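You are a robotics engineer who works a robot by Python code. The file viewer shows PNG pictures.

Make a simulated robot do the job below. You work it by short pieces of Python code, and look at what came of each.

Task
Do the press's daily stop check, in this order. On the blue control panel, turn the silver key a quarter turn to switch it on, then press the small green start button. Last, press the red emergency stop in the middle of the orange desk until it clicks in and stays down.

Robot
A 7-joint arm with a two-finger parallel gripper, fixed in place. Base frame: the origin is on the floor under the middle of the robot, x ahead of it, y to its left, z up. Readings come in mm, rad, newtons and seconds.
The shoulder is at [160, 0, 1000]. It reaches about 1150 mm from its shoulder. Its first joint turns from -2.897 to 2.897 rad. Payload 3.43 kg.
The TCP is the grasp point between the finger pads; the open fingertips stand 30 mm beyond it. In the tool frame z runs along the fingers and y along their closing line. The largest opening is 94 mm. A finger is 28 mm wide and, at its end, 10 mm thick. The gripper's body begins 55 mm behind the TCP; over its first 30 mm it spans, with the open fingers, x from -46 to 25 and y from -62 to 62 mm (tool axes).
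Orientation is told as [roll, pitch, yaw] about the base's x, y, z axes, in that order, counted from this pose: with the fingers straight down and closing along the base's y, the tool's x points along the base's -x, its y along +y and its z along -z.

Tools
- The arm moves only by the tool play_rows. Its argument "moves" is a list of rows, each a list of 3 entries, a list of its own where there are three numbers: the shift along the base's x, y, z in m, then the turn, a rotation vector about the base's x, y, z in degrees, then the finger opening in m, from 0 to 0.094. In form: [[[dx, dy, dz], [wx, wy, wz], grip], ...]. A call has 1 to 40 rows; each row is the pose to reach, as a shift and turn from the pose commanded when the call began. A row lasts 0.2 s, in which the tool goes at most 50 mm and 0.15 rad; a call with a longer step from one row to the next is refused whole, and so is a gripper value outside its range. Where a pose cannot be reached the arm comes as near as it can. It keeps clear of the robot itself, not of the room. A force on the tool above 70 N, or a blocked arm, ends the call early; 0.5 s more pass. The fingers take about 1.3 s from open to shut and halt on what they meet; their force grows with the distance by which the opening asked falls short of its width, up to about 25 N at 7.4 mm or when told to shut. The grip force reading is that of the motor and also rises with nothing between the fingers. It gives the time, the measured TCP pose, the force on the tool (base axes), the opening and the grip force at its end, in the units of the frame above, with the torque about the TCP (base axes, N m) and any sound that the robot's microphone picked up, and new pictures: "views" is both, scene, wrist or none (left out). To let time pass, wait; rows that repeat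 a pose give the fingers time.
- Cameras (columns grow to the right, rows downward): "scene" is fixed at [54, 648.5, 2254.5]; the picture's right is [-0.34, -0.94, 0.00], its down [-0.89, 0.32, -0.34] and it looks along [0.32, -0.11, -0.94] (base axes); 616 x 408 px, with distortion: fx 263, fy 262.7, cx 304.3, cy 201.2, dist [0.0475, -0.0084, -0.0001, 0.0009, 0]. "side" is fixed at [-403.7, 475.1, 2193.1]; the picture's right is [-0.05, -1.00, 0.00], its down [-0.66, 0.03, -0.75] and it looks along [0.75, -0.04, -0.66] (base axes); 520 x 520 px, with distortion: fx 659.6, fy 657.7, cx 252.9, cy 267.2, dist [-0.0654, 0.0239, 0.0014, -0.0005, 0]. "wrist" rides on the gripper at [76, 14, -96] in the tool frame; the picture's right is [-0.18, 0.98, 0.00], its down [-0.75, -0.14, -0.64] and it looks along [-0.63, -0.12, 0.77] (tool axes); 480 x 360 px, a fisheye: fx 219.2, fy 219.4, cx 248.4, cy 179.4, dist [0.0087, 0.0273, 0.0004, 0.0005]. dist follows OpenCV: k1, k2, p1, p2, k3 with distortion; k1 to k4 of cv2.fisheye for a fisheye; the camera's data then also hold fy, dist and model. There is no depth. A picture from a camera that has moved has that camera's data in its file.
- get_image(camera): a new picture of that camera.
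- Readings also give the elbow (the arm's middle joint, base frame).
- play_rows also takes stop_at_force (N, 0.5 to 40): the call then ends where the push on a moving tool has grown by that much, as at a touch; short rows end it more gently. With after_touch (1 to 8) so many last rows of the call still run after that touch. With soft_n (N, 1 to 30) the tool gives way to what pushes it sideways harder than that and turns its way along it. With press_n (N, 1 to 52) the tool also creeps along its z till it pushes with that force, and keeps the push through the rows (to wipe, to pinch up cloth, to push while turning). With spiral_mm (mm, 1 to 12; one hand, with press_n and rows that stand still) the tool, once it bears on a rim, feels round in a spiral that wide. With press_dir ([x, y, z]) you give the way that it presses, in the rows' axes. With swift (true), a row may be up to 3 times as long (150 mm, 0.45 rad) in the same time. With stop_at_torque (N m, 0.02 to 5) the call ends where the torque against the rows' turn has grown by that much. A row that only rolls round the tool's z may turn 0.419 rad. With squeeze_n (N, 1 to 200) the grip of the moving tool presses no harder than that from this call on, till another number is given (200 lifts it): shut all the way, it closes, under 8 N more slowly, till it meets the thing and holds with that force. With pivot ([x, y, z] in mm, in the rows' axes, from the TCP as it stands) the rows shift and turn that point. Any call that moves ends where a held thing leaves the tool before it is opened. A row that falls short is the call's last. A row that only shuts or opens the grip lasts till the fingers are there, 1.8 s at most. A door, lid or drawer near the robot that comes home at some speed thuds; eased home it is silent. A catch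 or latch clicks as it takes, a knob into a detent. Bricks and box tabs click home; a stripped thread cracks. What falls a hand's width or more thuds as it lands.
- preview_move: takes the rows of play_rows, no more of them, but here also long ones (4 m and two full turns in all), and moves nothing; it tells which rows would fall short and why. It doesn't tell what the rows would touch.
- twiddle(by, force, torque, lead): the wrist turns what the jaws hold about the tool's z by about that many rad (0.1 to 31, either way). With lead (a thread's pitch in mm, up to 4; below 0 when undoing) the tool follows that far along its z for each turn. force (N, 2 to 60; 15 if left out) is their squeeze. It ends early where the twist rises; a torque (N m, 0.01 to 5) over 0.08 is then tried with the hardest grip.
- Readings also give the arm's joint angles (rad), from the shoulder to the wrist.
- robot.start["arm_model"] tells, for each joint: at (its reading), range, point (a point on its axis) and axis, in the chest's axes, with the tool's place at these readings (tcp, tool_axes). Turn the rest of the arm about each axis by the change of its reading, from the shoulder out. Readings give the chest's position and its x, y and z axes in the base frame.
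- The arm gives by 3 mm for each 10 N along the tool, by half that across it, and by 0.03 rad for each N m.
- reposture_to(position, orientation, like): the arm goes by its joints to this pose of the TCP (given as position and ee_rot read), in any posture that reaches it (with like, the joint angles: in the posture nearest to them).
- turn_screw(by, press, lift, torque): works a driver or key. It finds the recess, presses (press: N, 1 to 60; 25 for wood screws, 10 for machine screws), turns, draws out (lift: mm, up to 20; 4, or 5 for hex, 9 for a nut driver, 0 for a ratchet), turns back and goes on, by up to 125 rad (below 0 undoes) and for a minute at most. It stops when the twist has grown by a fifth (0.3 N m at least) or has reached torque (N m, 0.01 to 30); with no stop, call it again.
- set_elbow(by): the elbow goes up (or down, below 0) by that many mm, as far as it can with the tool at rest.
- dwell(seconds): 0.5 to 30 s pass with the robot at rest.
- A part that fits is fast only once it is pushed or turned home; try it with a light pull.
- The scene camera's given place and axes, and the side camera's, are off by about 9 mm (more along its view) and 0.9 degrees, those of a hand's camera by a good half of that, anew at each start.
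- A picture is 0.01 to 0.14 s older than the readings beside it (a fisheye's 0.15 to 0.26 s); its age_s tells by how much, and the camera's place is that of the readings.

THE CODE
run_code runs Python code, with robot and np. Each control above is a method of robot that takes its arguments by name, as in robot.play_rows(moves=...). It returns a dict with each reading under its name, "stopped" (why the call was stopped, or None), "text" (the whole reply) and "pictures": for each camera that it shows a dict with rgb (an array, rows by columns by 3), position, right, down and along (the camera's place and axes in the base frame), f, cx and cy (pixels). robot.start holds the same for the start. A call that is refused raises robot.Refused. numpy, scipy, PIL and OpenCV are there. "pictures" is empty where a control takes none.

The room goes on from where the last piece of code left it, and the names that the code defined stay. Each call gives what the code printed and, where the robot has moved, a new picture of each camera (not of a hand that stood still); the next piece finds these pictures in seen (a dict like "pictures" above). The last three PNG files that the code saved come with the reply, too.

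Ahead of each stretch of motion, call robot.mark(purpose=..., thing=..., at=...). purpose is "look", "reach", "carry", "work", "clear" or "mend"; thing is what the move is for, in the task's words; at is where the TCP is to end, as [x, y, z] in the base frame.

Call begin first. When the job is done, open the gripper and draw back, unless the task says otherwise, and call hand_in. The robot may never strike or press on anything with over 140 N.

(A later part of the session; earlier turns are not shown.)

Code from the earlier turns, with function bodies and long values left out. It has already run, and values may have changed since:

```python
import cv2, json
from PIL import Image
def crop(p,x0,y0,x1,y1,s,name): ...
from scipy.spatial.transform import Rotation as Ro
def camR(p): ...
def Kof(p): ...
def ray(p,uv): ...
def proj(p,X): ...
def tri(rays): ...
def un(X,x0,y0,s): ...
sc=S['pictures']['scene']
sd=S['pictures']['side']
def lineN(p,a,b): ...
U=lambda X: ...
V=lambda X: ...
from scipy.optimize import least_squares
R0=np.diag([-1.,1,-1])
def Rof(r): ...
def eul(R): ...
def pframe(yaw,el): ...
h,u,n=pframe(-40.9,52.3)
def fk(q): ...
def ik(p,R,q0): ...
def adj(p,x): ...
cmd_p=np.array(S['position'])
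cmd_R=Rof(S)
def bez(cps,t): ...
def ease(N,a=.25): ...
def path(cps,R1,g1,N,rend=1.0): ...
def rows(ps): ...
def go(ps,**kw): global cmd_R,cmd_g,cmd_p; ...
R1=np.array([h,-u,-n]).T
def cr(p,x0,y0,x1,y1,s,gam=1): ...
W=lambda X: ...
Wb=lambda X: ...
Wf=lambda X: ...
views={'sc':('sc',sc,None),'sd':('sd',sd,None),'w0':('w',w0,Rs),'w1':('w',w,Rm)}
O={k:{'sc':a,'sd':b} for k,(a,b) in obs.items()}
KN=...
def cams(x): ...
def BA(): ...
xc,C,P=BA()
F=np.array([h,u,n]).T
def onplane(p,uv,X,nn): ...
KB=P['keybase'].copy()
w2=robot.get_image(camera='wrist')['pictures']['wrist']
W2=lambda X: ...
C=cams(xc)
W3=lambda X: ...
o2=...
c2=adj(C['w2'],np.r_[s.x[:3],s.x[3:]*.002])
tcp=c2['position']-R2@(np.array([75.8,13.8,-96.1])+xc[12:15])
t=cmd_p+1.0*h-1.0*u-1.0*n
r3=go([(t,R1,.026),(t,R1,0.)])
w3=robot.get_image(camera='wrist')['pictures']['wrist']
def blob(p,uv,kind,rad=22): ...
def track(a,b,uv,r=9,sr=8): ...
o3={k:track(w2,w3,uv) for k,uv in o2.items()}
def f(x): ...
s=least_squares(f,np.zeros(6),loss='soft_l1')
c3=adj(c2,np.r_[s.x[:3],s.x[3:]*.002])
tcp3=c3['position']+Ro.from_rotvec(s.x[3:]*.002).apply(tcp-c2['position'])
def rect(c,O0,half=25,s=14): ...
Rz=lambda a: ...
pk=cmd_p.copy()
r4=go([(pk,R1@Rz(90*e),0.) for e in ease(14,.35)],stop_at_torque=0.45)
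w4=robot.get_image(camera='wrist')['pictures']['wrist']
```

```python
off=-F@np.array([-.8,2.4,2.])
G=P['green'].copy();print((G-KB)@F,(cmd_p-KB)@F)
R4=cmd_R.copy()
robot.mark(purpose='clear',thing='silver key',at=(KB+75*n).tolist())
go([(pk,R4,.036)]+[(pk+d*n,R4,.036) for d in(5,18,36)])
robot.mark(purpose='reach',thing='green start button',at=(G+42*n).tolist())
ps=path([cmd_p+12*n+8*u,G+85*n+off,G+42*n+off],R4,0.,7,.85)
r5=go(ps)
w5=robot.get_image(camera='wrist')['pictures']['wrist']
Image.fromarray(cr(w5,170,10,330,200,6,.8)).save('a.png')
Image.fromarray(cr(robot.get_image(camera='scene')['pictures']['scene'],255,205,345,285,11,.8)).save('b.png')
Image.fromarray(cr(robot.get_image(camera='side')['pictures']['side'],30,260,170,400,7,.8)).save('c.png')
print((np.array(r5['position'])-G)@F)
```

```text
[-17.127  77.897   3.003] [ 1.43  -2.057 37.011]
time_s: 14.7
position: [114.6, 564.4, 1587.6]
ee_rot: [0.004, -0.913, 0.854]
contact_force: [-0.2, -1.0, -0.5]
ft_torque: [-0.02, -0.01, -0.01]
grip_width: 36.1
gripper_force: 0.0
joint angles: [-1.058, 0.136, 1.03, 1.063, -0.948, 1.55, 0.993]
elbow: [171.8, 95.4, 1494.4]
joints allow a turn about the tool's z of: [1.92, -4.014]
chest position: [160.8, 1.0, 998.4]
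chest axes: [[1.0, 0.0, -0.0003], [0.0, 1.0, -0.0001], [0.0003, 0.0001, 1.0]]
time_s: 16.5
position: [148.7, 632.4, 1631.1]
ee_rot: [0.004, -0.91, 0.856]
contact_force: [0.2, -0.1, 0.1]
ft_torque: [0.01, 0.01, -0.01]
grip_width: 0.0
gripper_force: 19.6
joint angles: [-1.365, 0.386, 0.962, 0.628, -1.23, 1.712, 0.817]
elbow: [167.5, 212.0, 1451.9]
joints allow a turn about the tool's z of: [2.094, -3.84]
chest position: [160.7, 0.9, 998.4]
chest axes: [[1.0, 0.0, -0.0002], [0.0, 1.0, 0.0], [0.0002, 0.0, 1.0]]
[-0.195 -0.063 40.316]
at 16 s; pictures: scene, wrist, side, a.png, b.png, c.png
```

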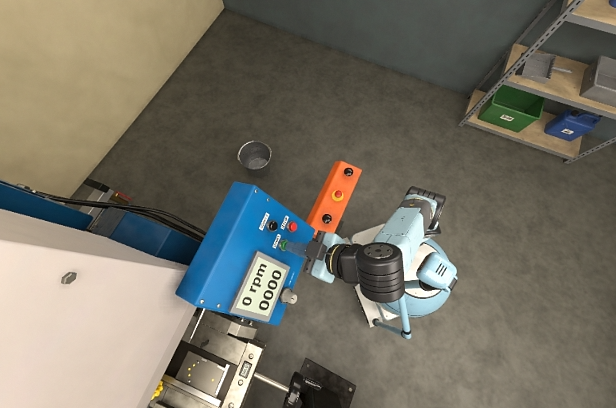

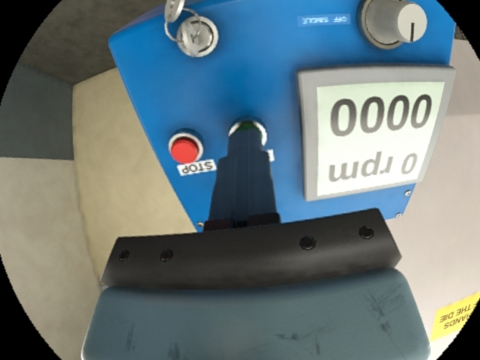

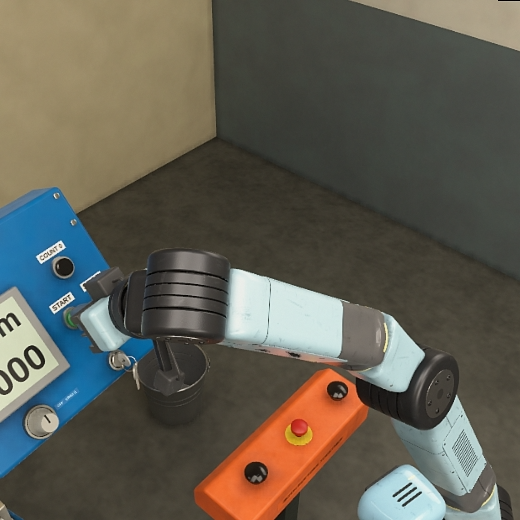

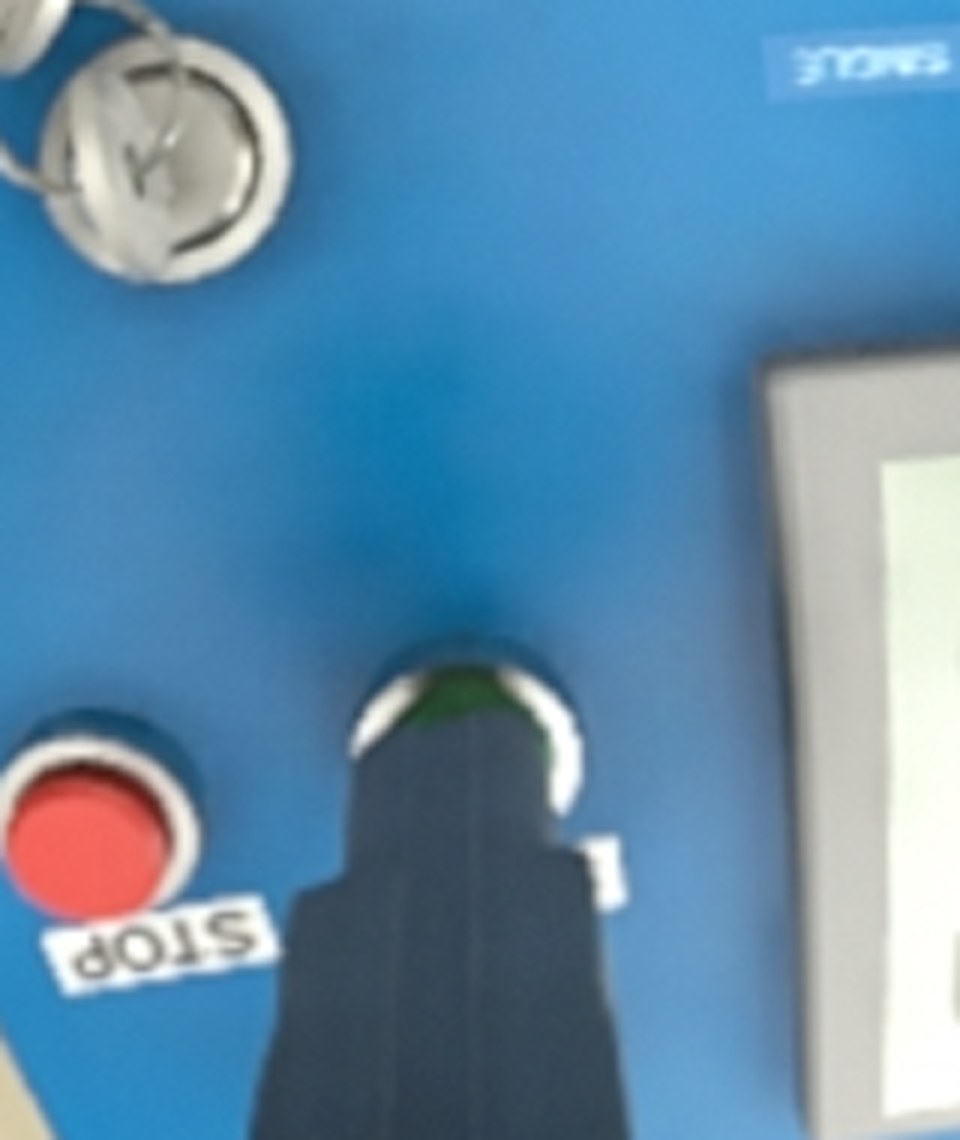

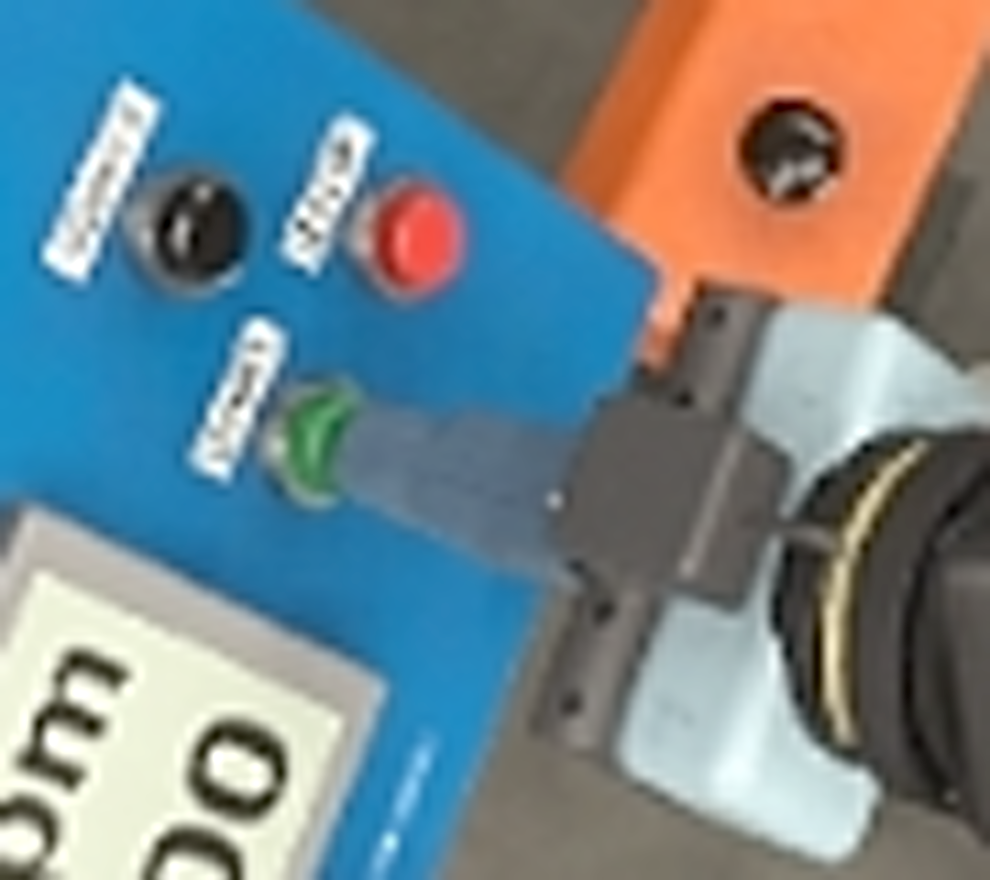

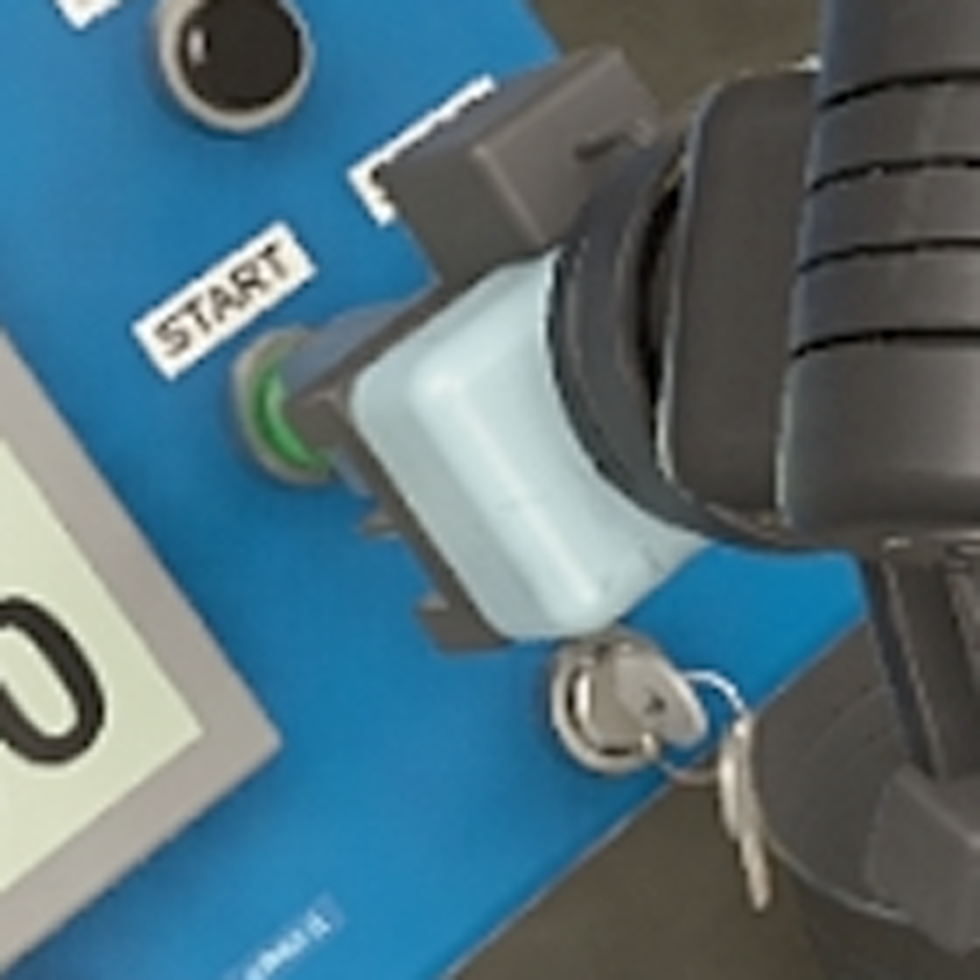

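```python
pg=cmd_p.copy()
robot.mark(purpose='work',thing='green start button',at=(G+25*n).tolist())
r6=go([(pg-d*n,R4,0.) for d in(4,8,12,15,17.5,19.5)],stop_at_force=24)
w6=robot.get_image(camera='wrist')['pictures']['wrist']
Image.fromarray(np.hstack([cr(w5,200,100,300,190,7,.7),cr(w6,200,100,300,190,7,.7)])).save('a.png')
Image.fromarray(cr(robot.get_image(camera='scene')['pictures']['scene'],255,205,345,285,11,.8)).save('b.png')
print((np.array(r6['position'])-G)@F,np.array(r6['contact_force'])@F)
```

```text
time_s: 17.8
position: [153.8, 639.4, 1623.9]
ee_rot: [0.005, -0.912, 0.856]
contact_force: [-4.9, -6.9, 6.9]
ft_torque: [-0.08, 0.03, -0.02]
grip_width: 0.0
gripper_force: 19.3
joint angles: [-1.335, 0.387, 0.963, 0.654, -1.213, 1.682, 0.827]
elbow: [175.2, 215.3, 1450.5]
joints allow a turn about the tool's z of: [2.094, -3.84]
chest position: [159.4, 0.2, 999.1]
chest axes: [[1.0, 0.0, 0.0001], [0.0, 1.0, 0.0005], [-0.0001, -0.0005, 1.0]]
heard: click
[-0.923 -0.482 29.085] [ 0.814  0.308 10.885]
at 18 s; pictures: scene, wrist, side, a.png, b.png
```

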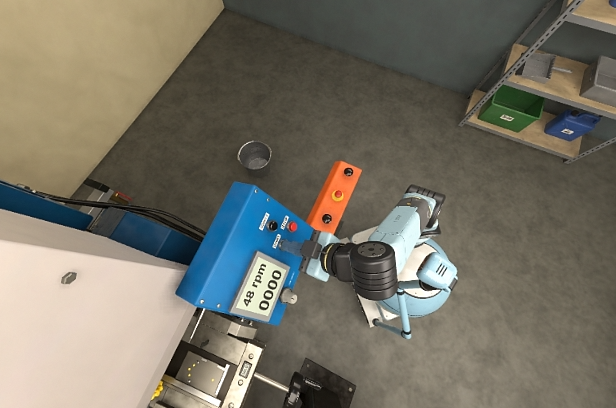

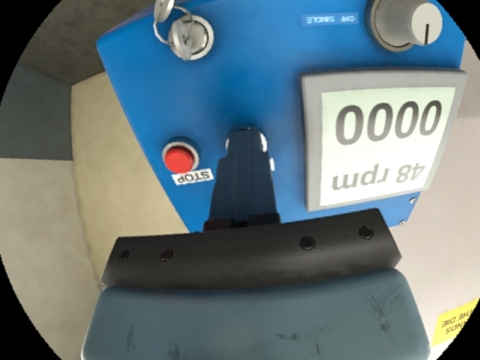

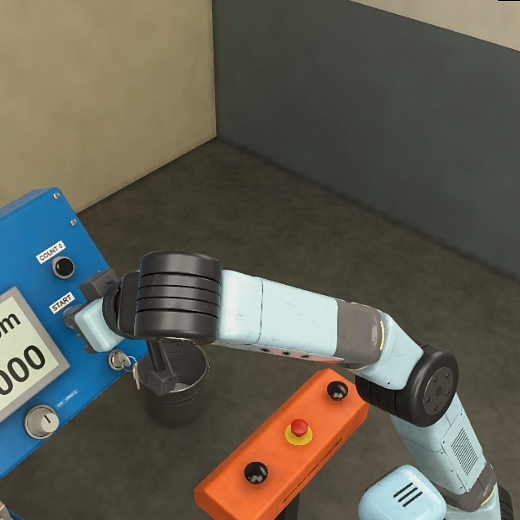

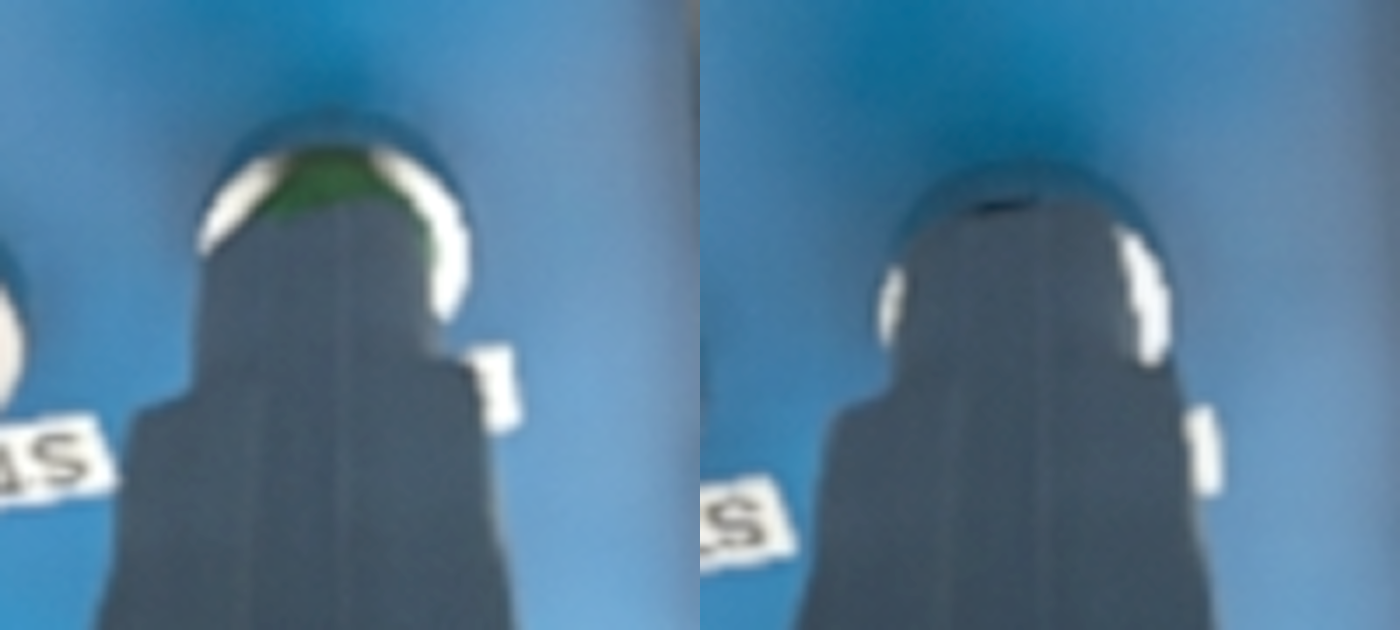

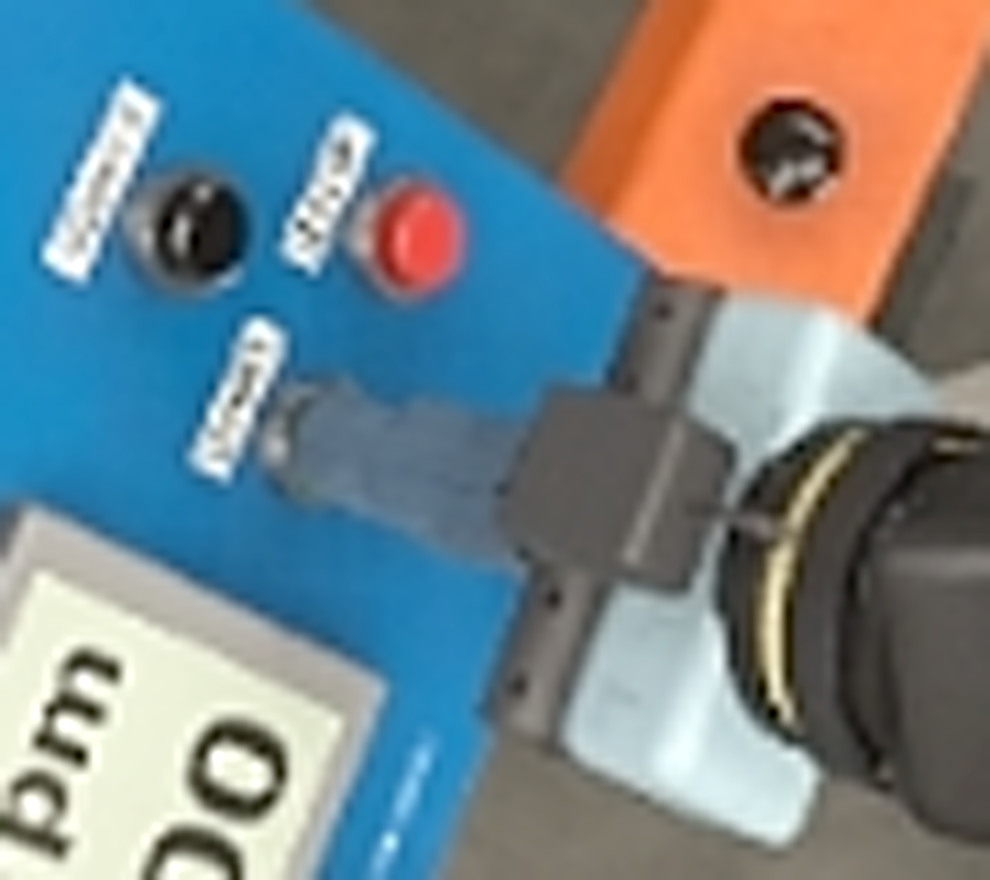

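```python
D5=lambda X:un(X,180,350,5)
Q={k:tri([ray(C['sc'],U(a)),ray(C['sd'],D5(b))]) for k,(a,b) in {'fb':((727,65),(748,92)),'ff':((853,122),(955,232)),'yel':((706,274),(594,420)),'es':((711,260),(597,384))}.items()}
print(Q)
E=Q['es'][0]
Rd=Rz(47)@R0
cps=[G+130*n,G+170*n-190*u+30*h,[440,290,1560],E+[0,0,330],E+[0,0,110]]
ps=path(cps,Rd,0.,29,.9)
q=np.array(r6['joint angles'])
for i,(p,R,g_) in enumerate(ps):
    if i<12 or i%3==1:
        q,e=ik(p,R,q);print(p,'tip',(p+30*R[:,2]-KB)@F,'cam',(p+R@[76,14,-96]-KB)@F,q,round(e,1))
print(robot.preview_move(moves=rows(ps))['text'])
```

```text
{'fb': (array([669.275, 205.562, 886.065]), [np.float64(0.6422139935505627), np.float64(0.6422139935505871)]), 'ff': (array([570.507, 117.401, 891.307]), [np.float64(0.5178773372886714), np.float64(0.5178773372886984)]), 'yel': (array([473.059, 306.238, 889.759]), [np.float64(0.05247738208302281), np.float64(0.05247738208292686)]), 'es': (array([475.411, 304.865, 916.074]), [np.float64(1.2521699767699055), np.float64(1.2521699767700196)])}
[ 156.616  640.036 1619.656] tip [-16.335  75.34   -2.347] cam [-30.359  -0.075 124.002] [-1.311  0.377  0.969  0.687 -1.195  1.675  0.84 ] 0.0
[ 149.996  631.957 1626.045] tip [-16.043  73.602   9.827] cam [-30.136  -0.076 137.188] [-1.343  0.38   0.965  0.652 -1.205  1.711  0.827] 0.0
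[ 139.533  616.655 1632.804] tip [-13.921  67.027  28.551] cam [-28.125  -3.818 157.498] [-1.37   0.373  0.966  0.629 -1.204  1.756  0.822] 0.0
[ 128.934  592.749 1635.111] tip [-6.265 52.679 49.798] cam [-20.615 -14.334 180.761] [-1.345  0.335  0.983  0.668 -1.159  1.788  0.844] 0.0
[ 125.07   561.868 1629.858] tip [11.049 31.646 67.148] cam [ -3.472 -30.678 200.388] [-1.237  0.259  1.011  0.776 -1.037  1.78   0.881] 0.0
[ 131.913  529.065 1618.101] tip [37.715  8.74  76.179] cam [ 23.008 -48.23  211.774] [-1.075  0.146  1.002  0.911 -0.838  1.718  0.881] 0.0
[ 147.604  498.336 1602.636] tip [ 69.71  -12.664  77.179] cam [ 54.812 -63.848 215.042] [-0.949  0.014  0.895  1.038 -0.599  1.628  0.812] 0.0
[ 168.481  471.161 1585.403] tip [103.295 -31.755  72.343] cam [ 88.211 -76.984 212.253] [-0.901 -0.094  0.75   1.149 -0.413  1.56   0.715] 0.0
[ 192.155  447.214 1567.004] tip [136.879 -49.145  63.466] cam [121.618 -88.335 205.167] [-0.888 -0.169  0.624  1.245 -0.287  1.519  0.625] 0.0
[ 217.382  425.9   1547.454] tip [169.911 -65.59   51.56 ] cam [154.481 -98.671 194.792] [-0.884 -0.221  0.52   1.331 -0.201  1.491  0.542] 0.0
[ 243.384  406.816 1526.649] tip [202.065 -81.671  37.202] cam [ 186.475 -108.583  181.704] [-0.883 -0.258  0.432  1.409 -0.139  1.47   0.466] 0.0
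[ 269.599  389.7   1504.447] tip [233.091 -97.843  20.755] cam [ 217.349 -118.537  166.261] [-0.881 -0.283  0.356  1.48  -0.095  1.452  0.395] 0.0
[ 320.912  360.761 1455.297] tip [ 290.826 -131.878  -17.478] cam [ 274.809 -140.035  129.235] [-0.87  -0.305  0.231  1.609 -0.038  1.416  0.267] 0.0
[ 389.313  329.546 1368.383] tip [ 362.949 -190.962  -85.388] cam [ 346.594 -180.234   61.123] [-0.84  -0.283  0.101  1.781 -0.     1.345  0.11 ] 0.0
[ 439.51   311.918 1266.573] tip [ 412.398 -262.558 -160.701] cam [ 395.798 -233.124  -16.805] [-0.806 -0.206  0.027  1.936  0.007  1.241  0.005] 0.0
[ 467.119  305.329 1155.713] tip [ 437.526 -344.913 -236.098] cam [ 420.778 -297.337  -97.159] [-0.783 -0.082 -0.002  2.069  0.003  1.112 -0.042] 0.0
[ 474.938  304.772 1062.267] tip [ 443.778 -416.791 -295.952] cam [ 427.003 -363.228 -159.213] [-0.776  0.029 -0.008  2.182  0.     0.931 -0.052] 0.0
[ 475.411  304.865 1026.074] tip [ 444.074 -445.196 -318.386] cam [ 427.299 -391.633 -181.647] [-0.776  0.074 -0.008  2.226  0.001  0.842 -0.053] 0.0
every row is in reach
at 20 s; pictures: scene, wrist, side
```

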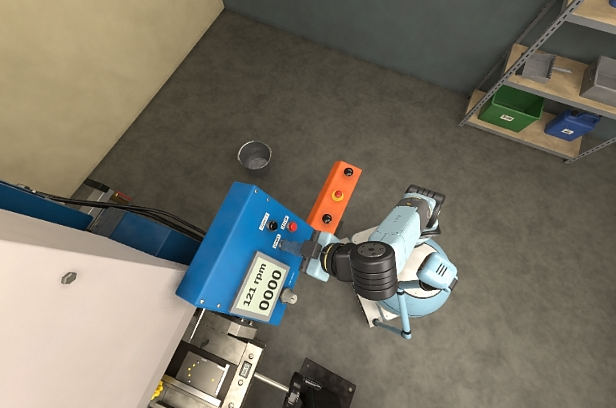

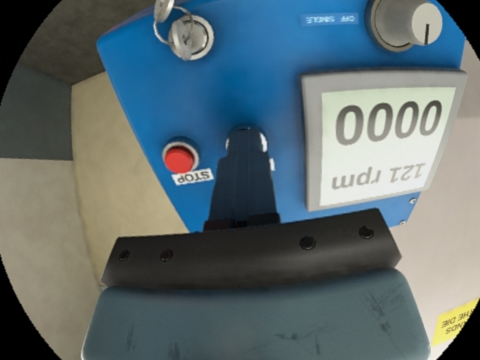

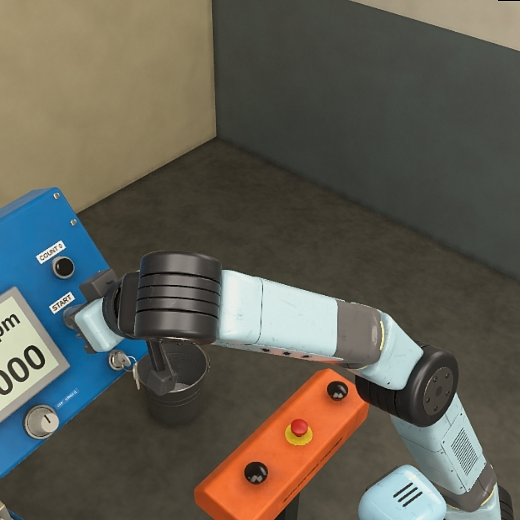

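```python
robot.mark(purpose='reach',thing='red emergency stop',at=(E+[0,0,80]).tolist())
cps[-1]=E+[0,0,80]
r7=go(path(cps,Rd,0.,28,.9))
w7=robot.get_image(camera='wrist')['pictures']['wrist']
s7=robot.get_image(camera='scene')['pictures']['scene'];d7=robot.get_image(camera='side')['pictures']['side']
Image.fromarray(cr(w7,180,60,320,200,8,.8)).save('a.png')
Image.fromarray(cr(s7,305,155,385,235,12,.8)).save('b.png')
Image.fromarray(cr(d7,240,350,360,490,8,.8)).save('c.png')
p7=np.array(r7['position']);R7=Rof(r7);views['w7']=('w',w7,R7);C=cams(xc)
print(cmd_p,(w7['position']-p7)@R7,(proj(C['w7'],[E,Q['yel'][0]])-[180,60]+.5)*8,proj(C['w7'],[P['b1'],P['b2']]))
```

```text
time_s: 26.0
position: [475.3, 305.6, 998.0]
ee_rot: [0.001, 0.0, 0.819]
contact_force: [-0.4, 0.3, 0.1]
ft_torque: [-0.02, -0.03, 0.0]
grip_width: 0.0
gripper_force: 19.6
joint angles: [-0.737, 0.113, 0.035, 2.253, -0.003, 0.775, -0.044]
elbow: [231.3, 69.6, 1490.9]
joints allow a turn about the tool's z of: [3.142, -2.967]
chest position: [160.3, -0.2, 999.2]
chest axes: [[1.0, 0.0, -0.0005], [0.0, 1.0, -0.0001], [0.0005, 0.0001, 1.0]]
[475.411 304.865 996.074] [ 76.738  13.501 -96.487] [[540.93  463.08 ]
 [562.225 369.903]] [[112.935 140.796]
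 [396.419 101.752]]
at 26 s; pictures: scene, wrist, side, a.png, b.png, c.png
```

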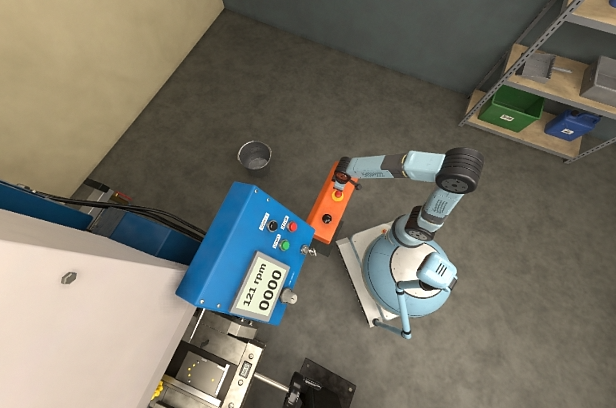

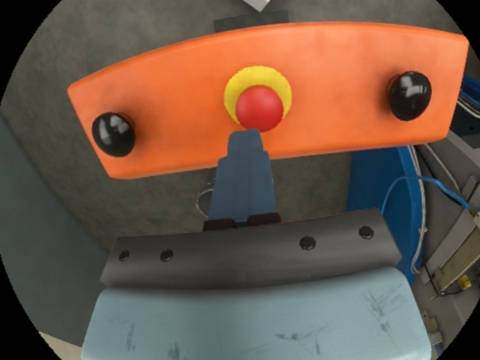

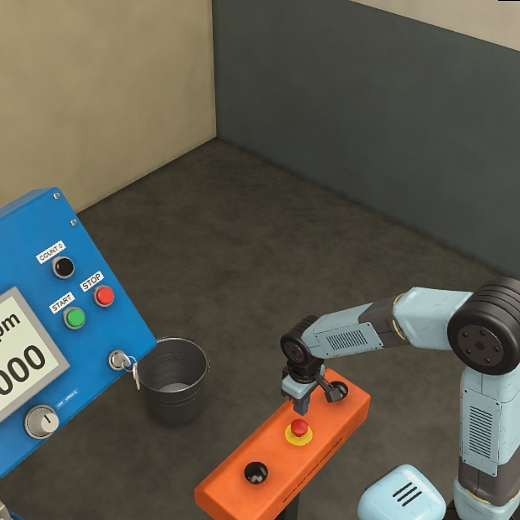

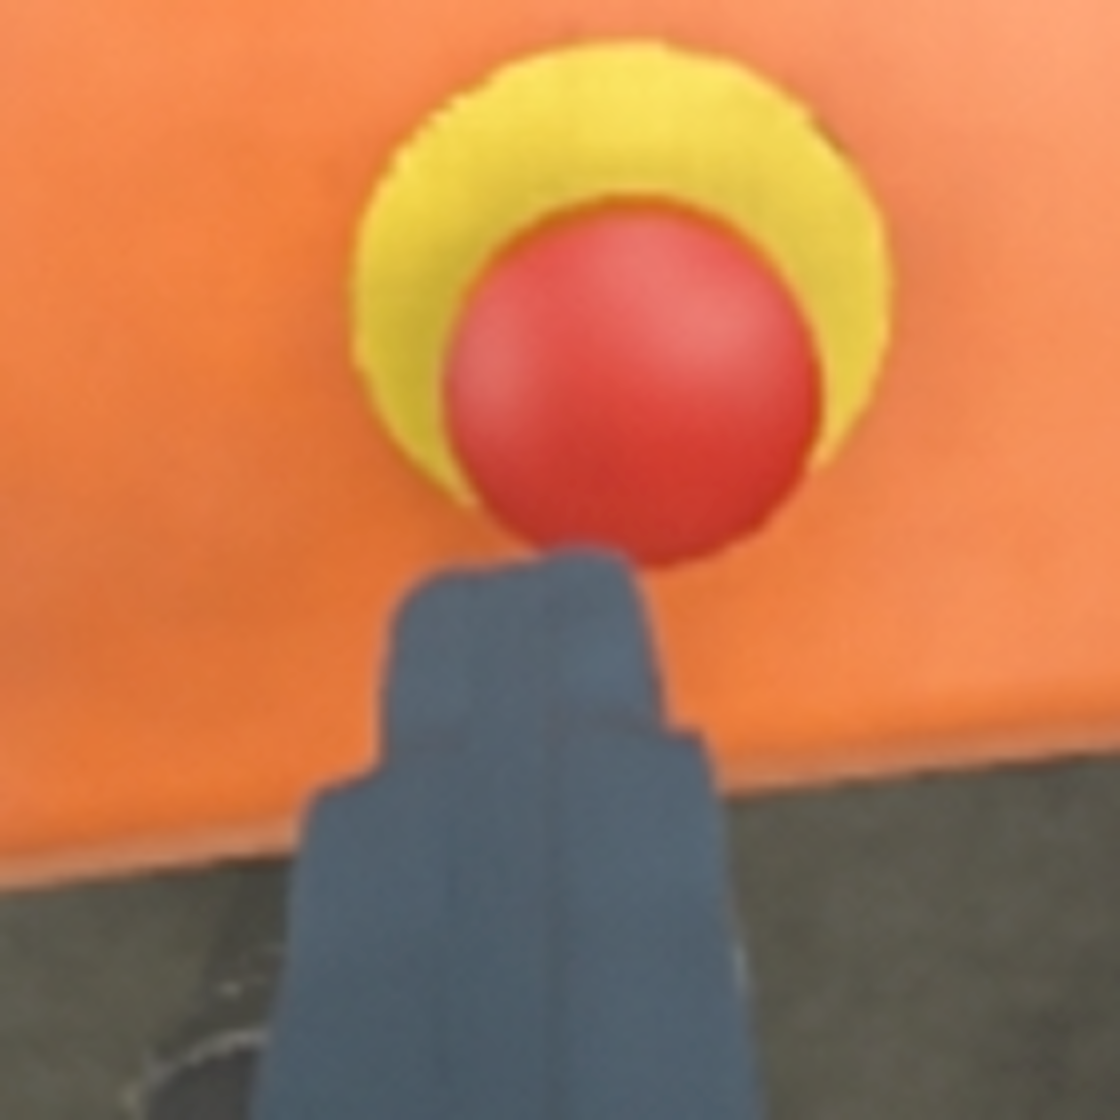

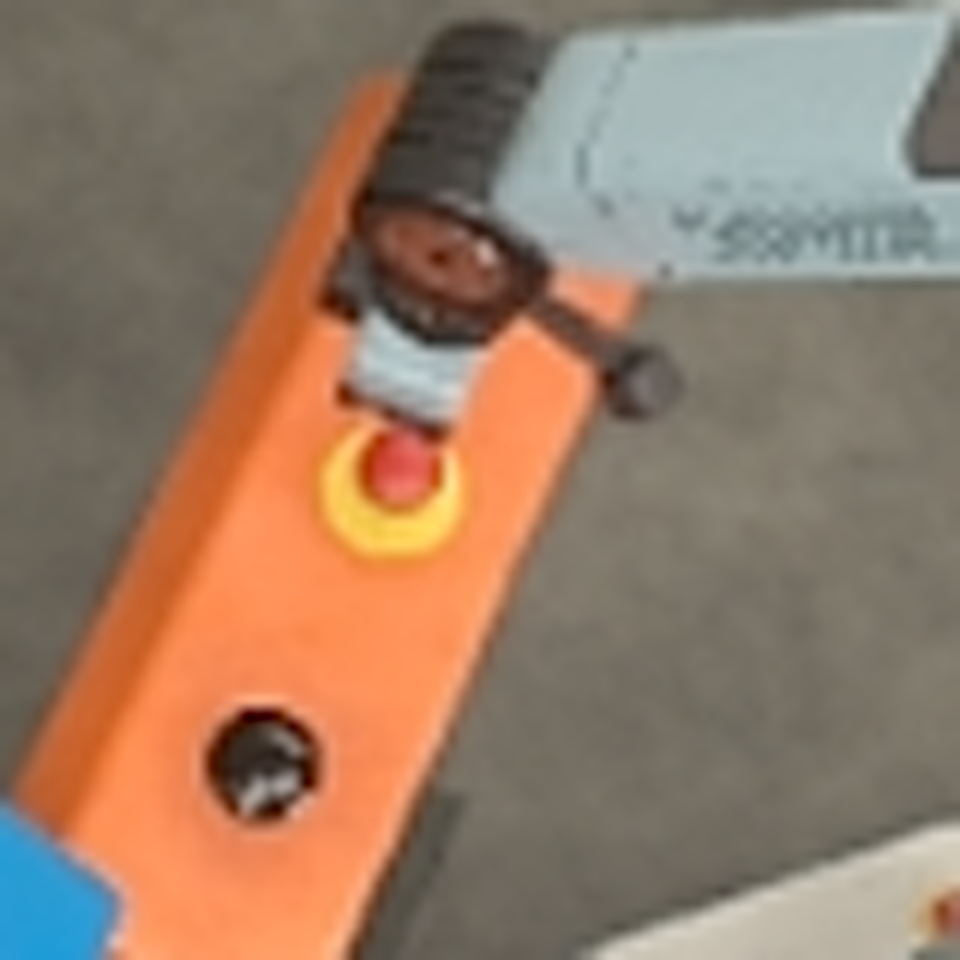

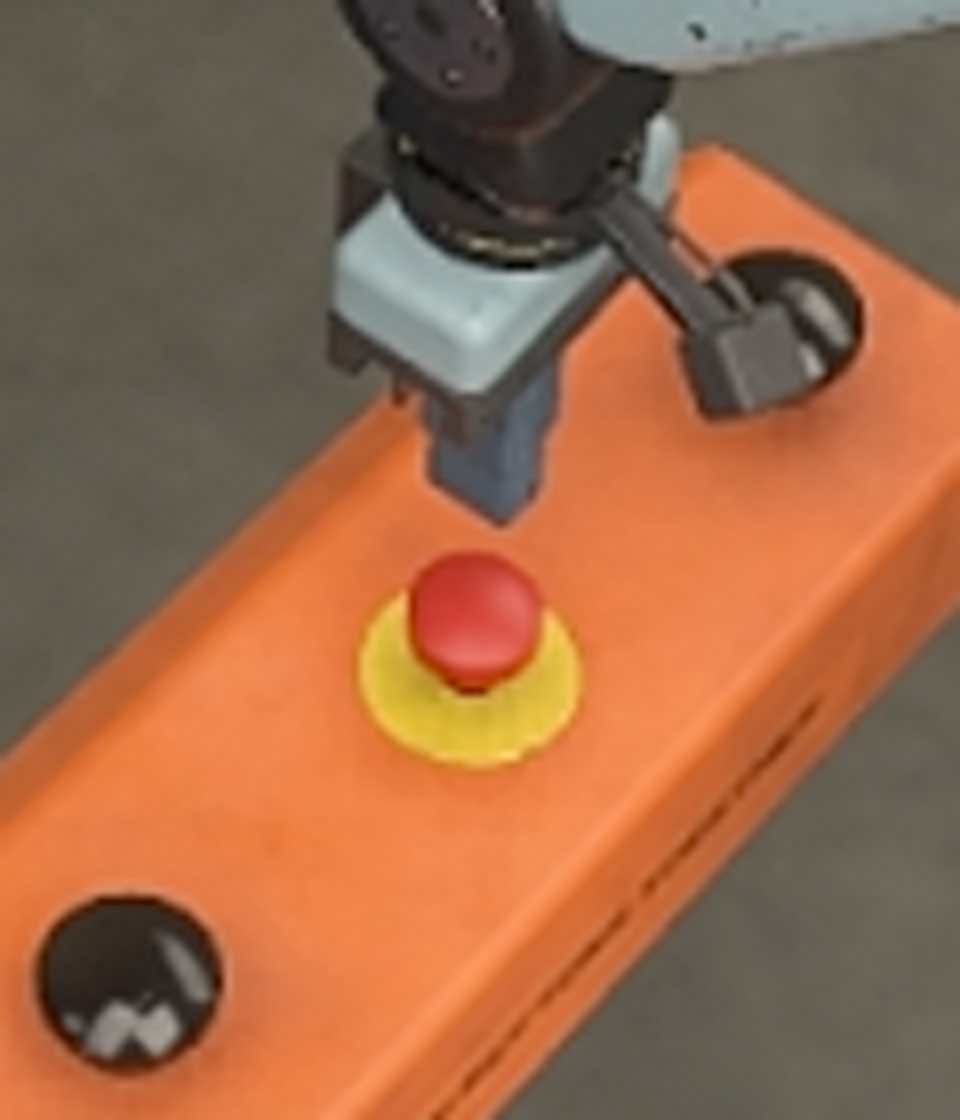

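```python
W7=lambda X:un(X,180,60,8);D8=lambda X:un(X,240,350,8)
O['estop']={'sc':U((711,260)),'sd':D8((476,616)),'w7':W7((634,385))}
O['yel']={'sc':U((706,274)),'sd':D8((470,672)),'w7':W7((620,297))}
O['b1']['w7']=(113.5,134);O['b2']['w7']=(409,96)
O['ff']={'sc':U((853,122)),'sd':D5((955,232)),'w7':(68,90)}
KN.append(('sd',p7+R7@[13.5,9,30],D8((503,525)),.8))
xc,C,P=BA()
for k in('estop','yel','b1','b2','ff'):print(k,P[k],[np.round(proj(C[v],P[k])[0]-uv,1) for v,uv in O[k].items()])
E=P['estop']
print(np.linalg.norm(onplane(C['w7'],W7((443,395)),E,[0,0,1])-onplane(C['w7'],W7((824,385)),E,[0,0,1])),np.linalg.norm(onplane(C['sd'],D8((408,616)),E,[0,0,1])-onplane(C['sd'],D8((544,616)),E,[0,0,1])))
Y=P['yel']
print(np.linalg.norm(onplane(C['w7'],W7((351,310)),Y,[0,0,1])-onplane(C['w7'],W7((893,285)),Y,[0,0,1])),np.linalg.norm(onplane(C['sd'],D8((359,668)),Y,[0,0,1])-onplane(C['sd'],D8((582,678)),Y,[0,0,1])))
```

```text
[-1.689  4.664 -0.798 -0.005  0.012  0.011 -8.761 -2.296  8.91  -0.009
  0.003 -0.004  0.858  0.986 -0.271 -0.001 -0.003 -0.005 -0.144  0.801
 -0.417] 20.604806946527564 1.876705995980899
sd [1.066 1.302 1.435]
estop [459.811 305.334 925.671] [array([0.2, 1.1]), array([0.2, 0.2]), array([-0. ,  0.2])]
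yel [460.216 305.224 896.662] [array([0.3, 0.5]), array([0.3, 0.3]), array([-0. ,  0.2])]
b1 [575.517 197.817 904.667] [array([-0.1,  0.1]), array([0.3, 0.2]), array([0. , 0.1])]
b2 [355.353 411.294 915.499] [array([0.2, 0.5]), array([-0.2, -0.3]), array([-0. , -0.1])]
ff [571.096 113.208 881.525] [array([-0.5, -0.5]), array([-0.1, -0.1]), array([-0. , -0.2])]
38.9669265942358 39.05262101822462
63.48933588386793 64.78903132147443
at 26 s; pictures: none, as the robot has not moved
```

```python
pe=np.array([460.0,304.9,971.])
robot.mark(purpose='reach',thing='red emergency stop',at=[460,305,972])
go(path([pe+[0,0,14],pe],Rd,0.,4))
robot.mark(purpose='work',thing='red emergency stop',at=[460,305,952])
r8=go([(pe-[0,0,d],Rd,0.) for d in(5,10,14,18,22,25,28,30)],stop_at_force=40)
w8=robot.get_image(camera='wrist')['pictures']['wrist'];d8=robot.get_image(camera='side')['pictures']['side']
Image.fromarray(cr(w8,180,60,320,200,7,.8)).save('a.png')
Image.fromarray(np.hstack([cr(d7,270,395,330,455,11,.8),cr(d8,270,395,330,455,11,.8)])).save('c.png')
```

```text
time_s: 27.4
position: [459.7, 305.9, 974.2]
ee_rot: [0.001, 0.0, 0.819]
contact_force: [0.3, -0.6, 0.2]
ft_torque: [-0.04, -0.02, -0.01]
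grip_width: 0.0
gripper_force: 19.9
joint angles: [-0.752, 0.131, 0.049, 2.304, -0.009, 0.709, -0.012]
elbow: [236.6, 74.7, 1487.6]
joints allow a turn about the tool's z of: [3.142, -3.142]
chest position: [160.2, -0.3, 999.2]
chest axes: [[1.0, 0.0, -0.0004], [0.0, 1.0, 0.0], [0.0004, 0.0, 1.0]]
time_s: 29.3
position: [458.0, 304.6, 957.0]
ee_rot: [0.001, -0.005, 0.82]
contact_force: [-0.1, -0.7, 34.6]
ft_torque: [-0.06, 0.07, 0.05]
grip_width: 0.0
gripper_force: 19.5
joint angles: [-0.796, 0.161, 0.0, 2.318, 0.0, 0.658, -0.021]
elbow: [246.7, 86.3, 1483.9]
joints allow a turn about the tool's z of: [4.189, -4.189]
chest position: [159.4, -1.5, 997.4]
chest axes: [[1.0, 0.0, 0.0002], [0.0, 1.0, 0.0004], [-0.0002, -0.0004, 1.0]]
heard: click
at 29 s; pictures: scene, wrist, side, a.png, c.png
```

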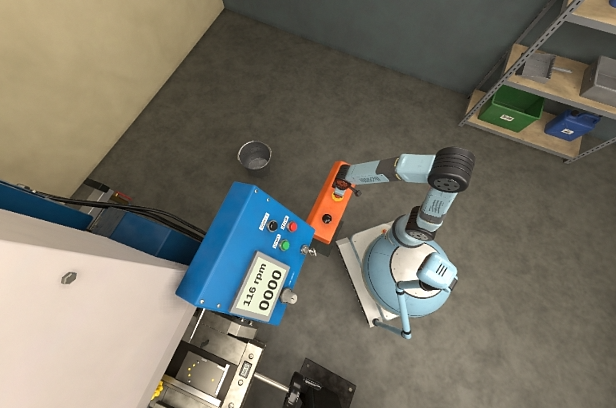

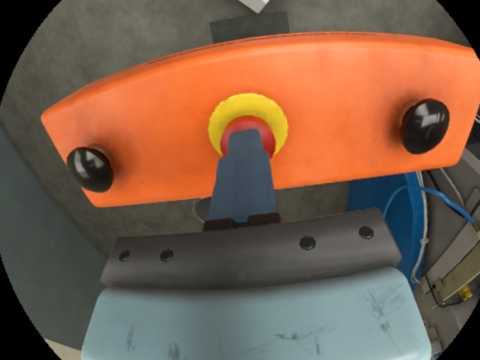

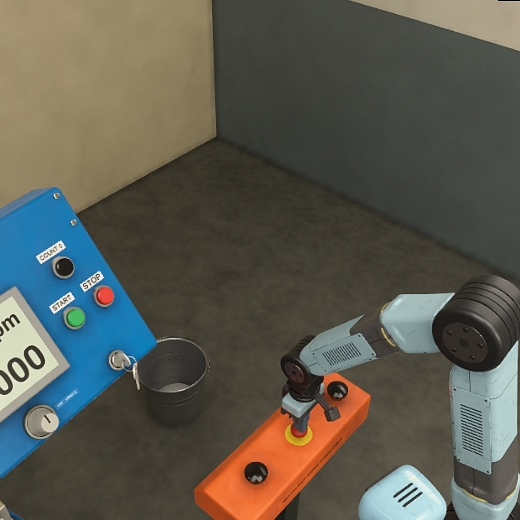

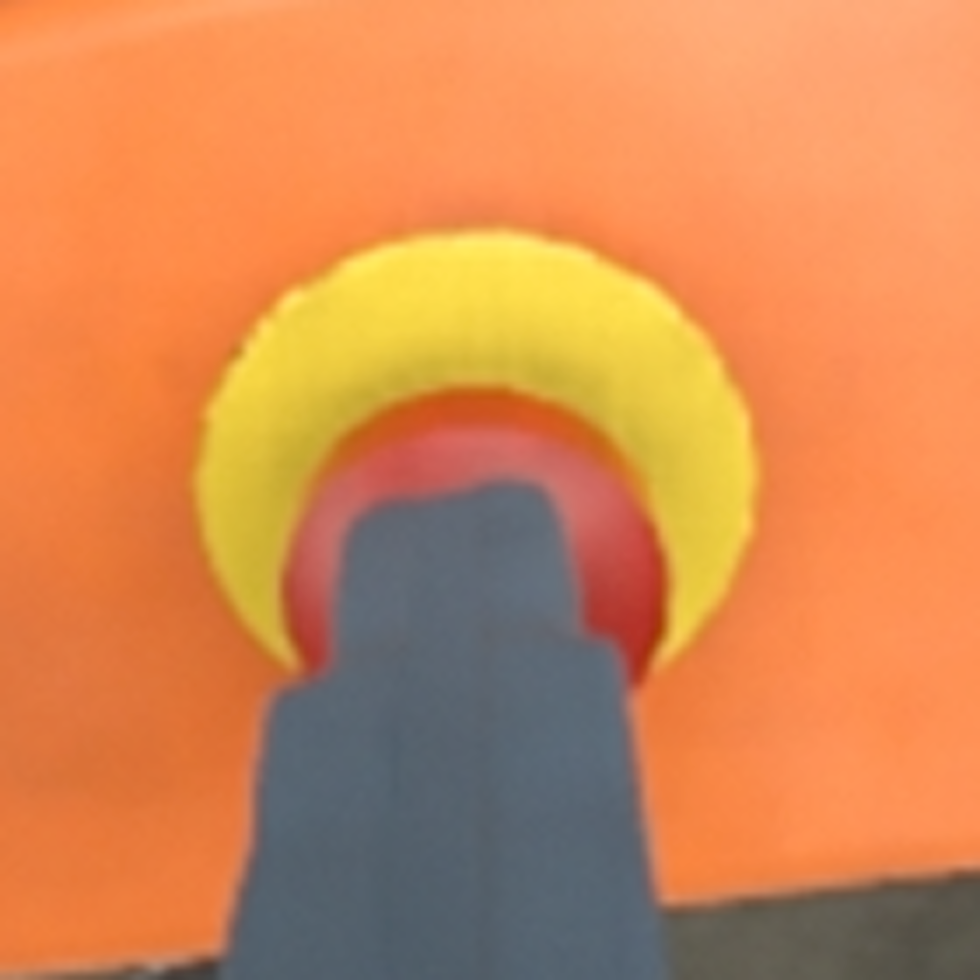

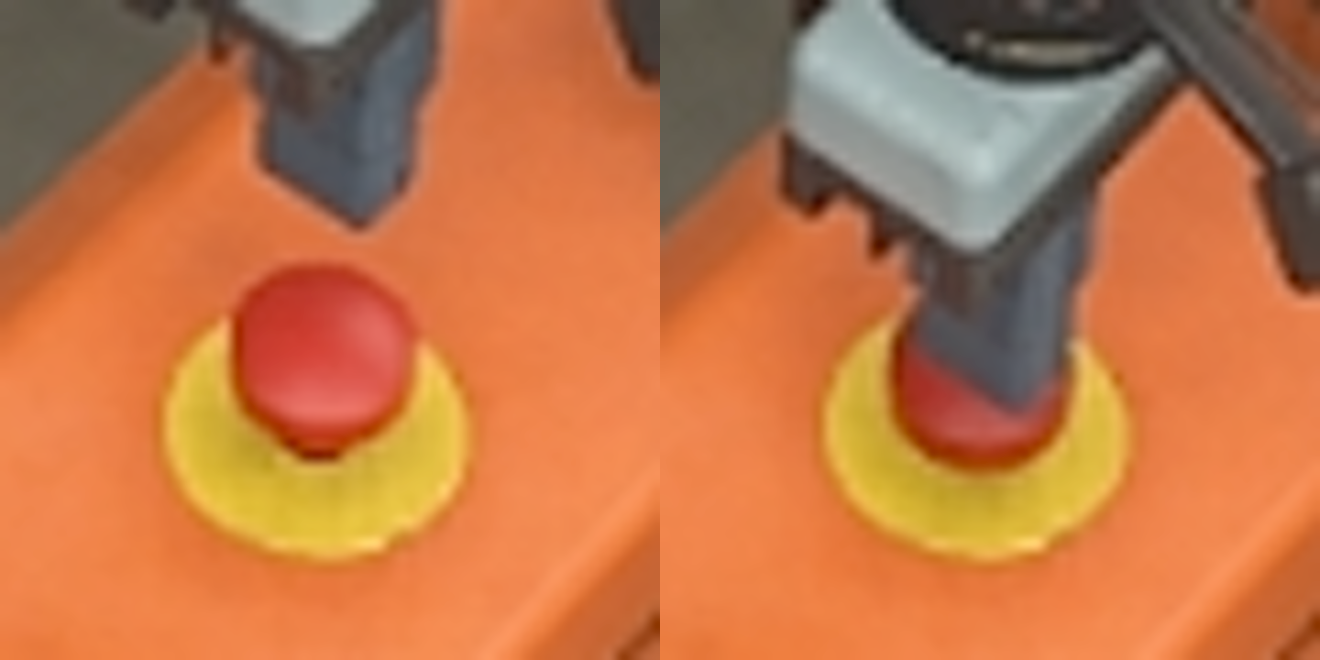

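```python
robot.mark(purpose='clear',thing='red emergency stop',at=[460,305,1130])
b=cmd_p.copy()
r9=go([(b+[0,0,188*e],Rd,.094*float(np.clip((e-.15)/.7,0,1))) for e in ease(9,.35)])
d9=robot.get_image(camera='side')['pictures']['side'];s9=robot.get_image(camera='scene')['pictures']['scene']
Image.fromarray(np.hstack([cr(d,275,405,325,455,10,.8) for d in(sd,d8,d9)])).save('a.png')
Image.fromarray(np.hstack([cr(d,220,150,380,330,4) for d in(sc,s9)])).save('b.png')
Image.fromarray(np.hstack([cr(d,0,230,170,460,4) for d in(sd,d9)])).save('c.png')
```

```text
time_s: 31.5
position: [458.5, 306.3, 1130.9]
ee_rot: [0.0, -0.002, 0.817]
contact_force: [-0.5, -0.1, 0.0]
ft_torque: [0.06, 0.0, 0.04]
grip_width: 93.7
gripper_force: 0.0
joint angles: [-0.773, -0.059, 0.023, 2.1, 0.002, 1.1, -0.023]
elbow: [168.2, 10.3, 1499.7]
joints allow a turn about the tool's z of: [2.967, -2.967]
chest position: [159.9, -1.1, 997.3]
chest axes: [[1.0, 0.0, -0.0003], [0.0, 1.0, 0.0], [0.0003, 0.0, 1.0]]
at 32 s; pictures: scene, wrist, side, a.png, b.png, c.png
```

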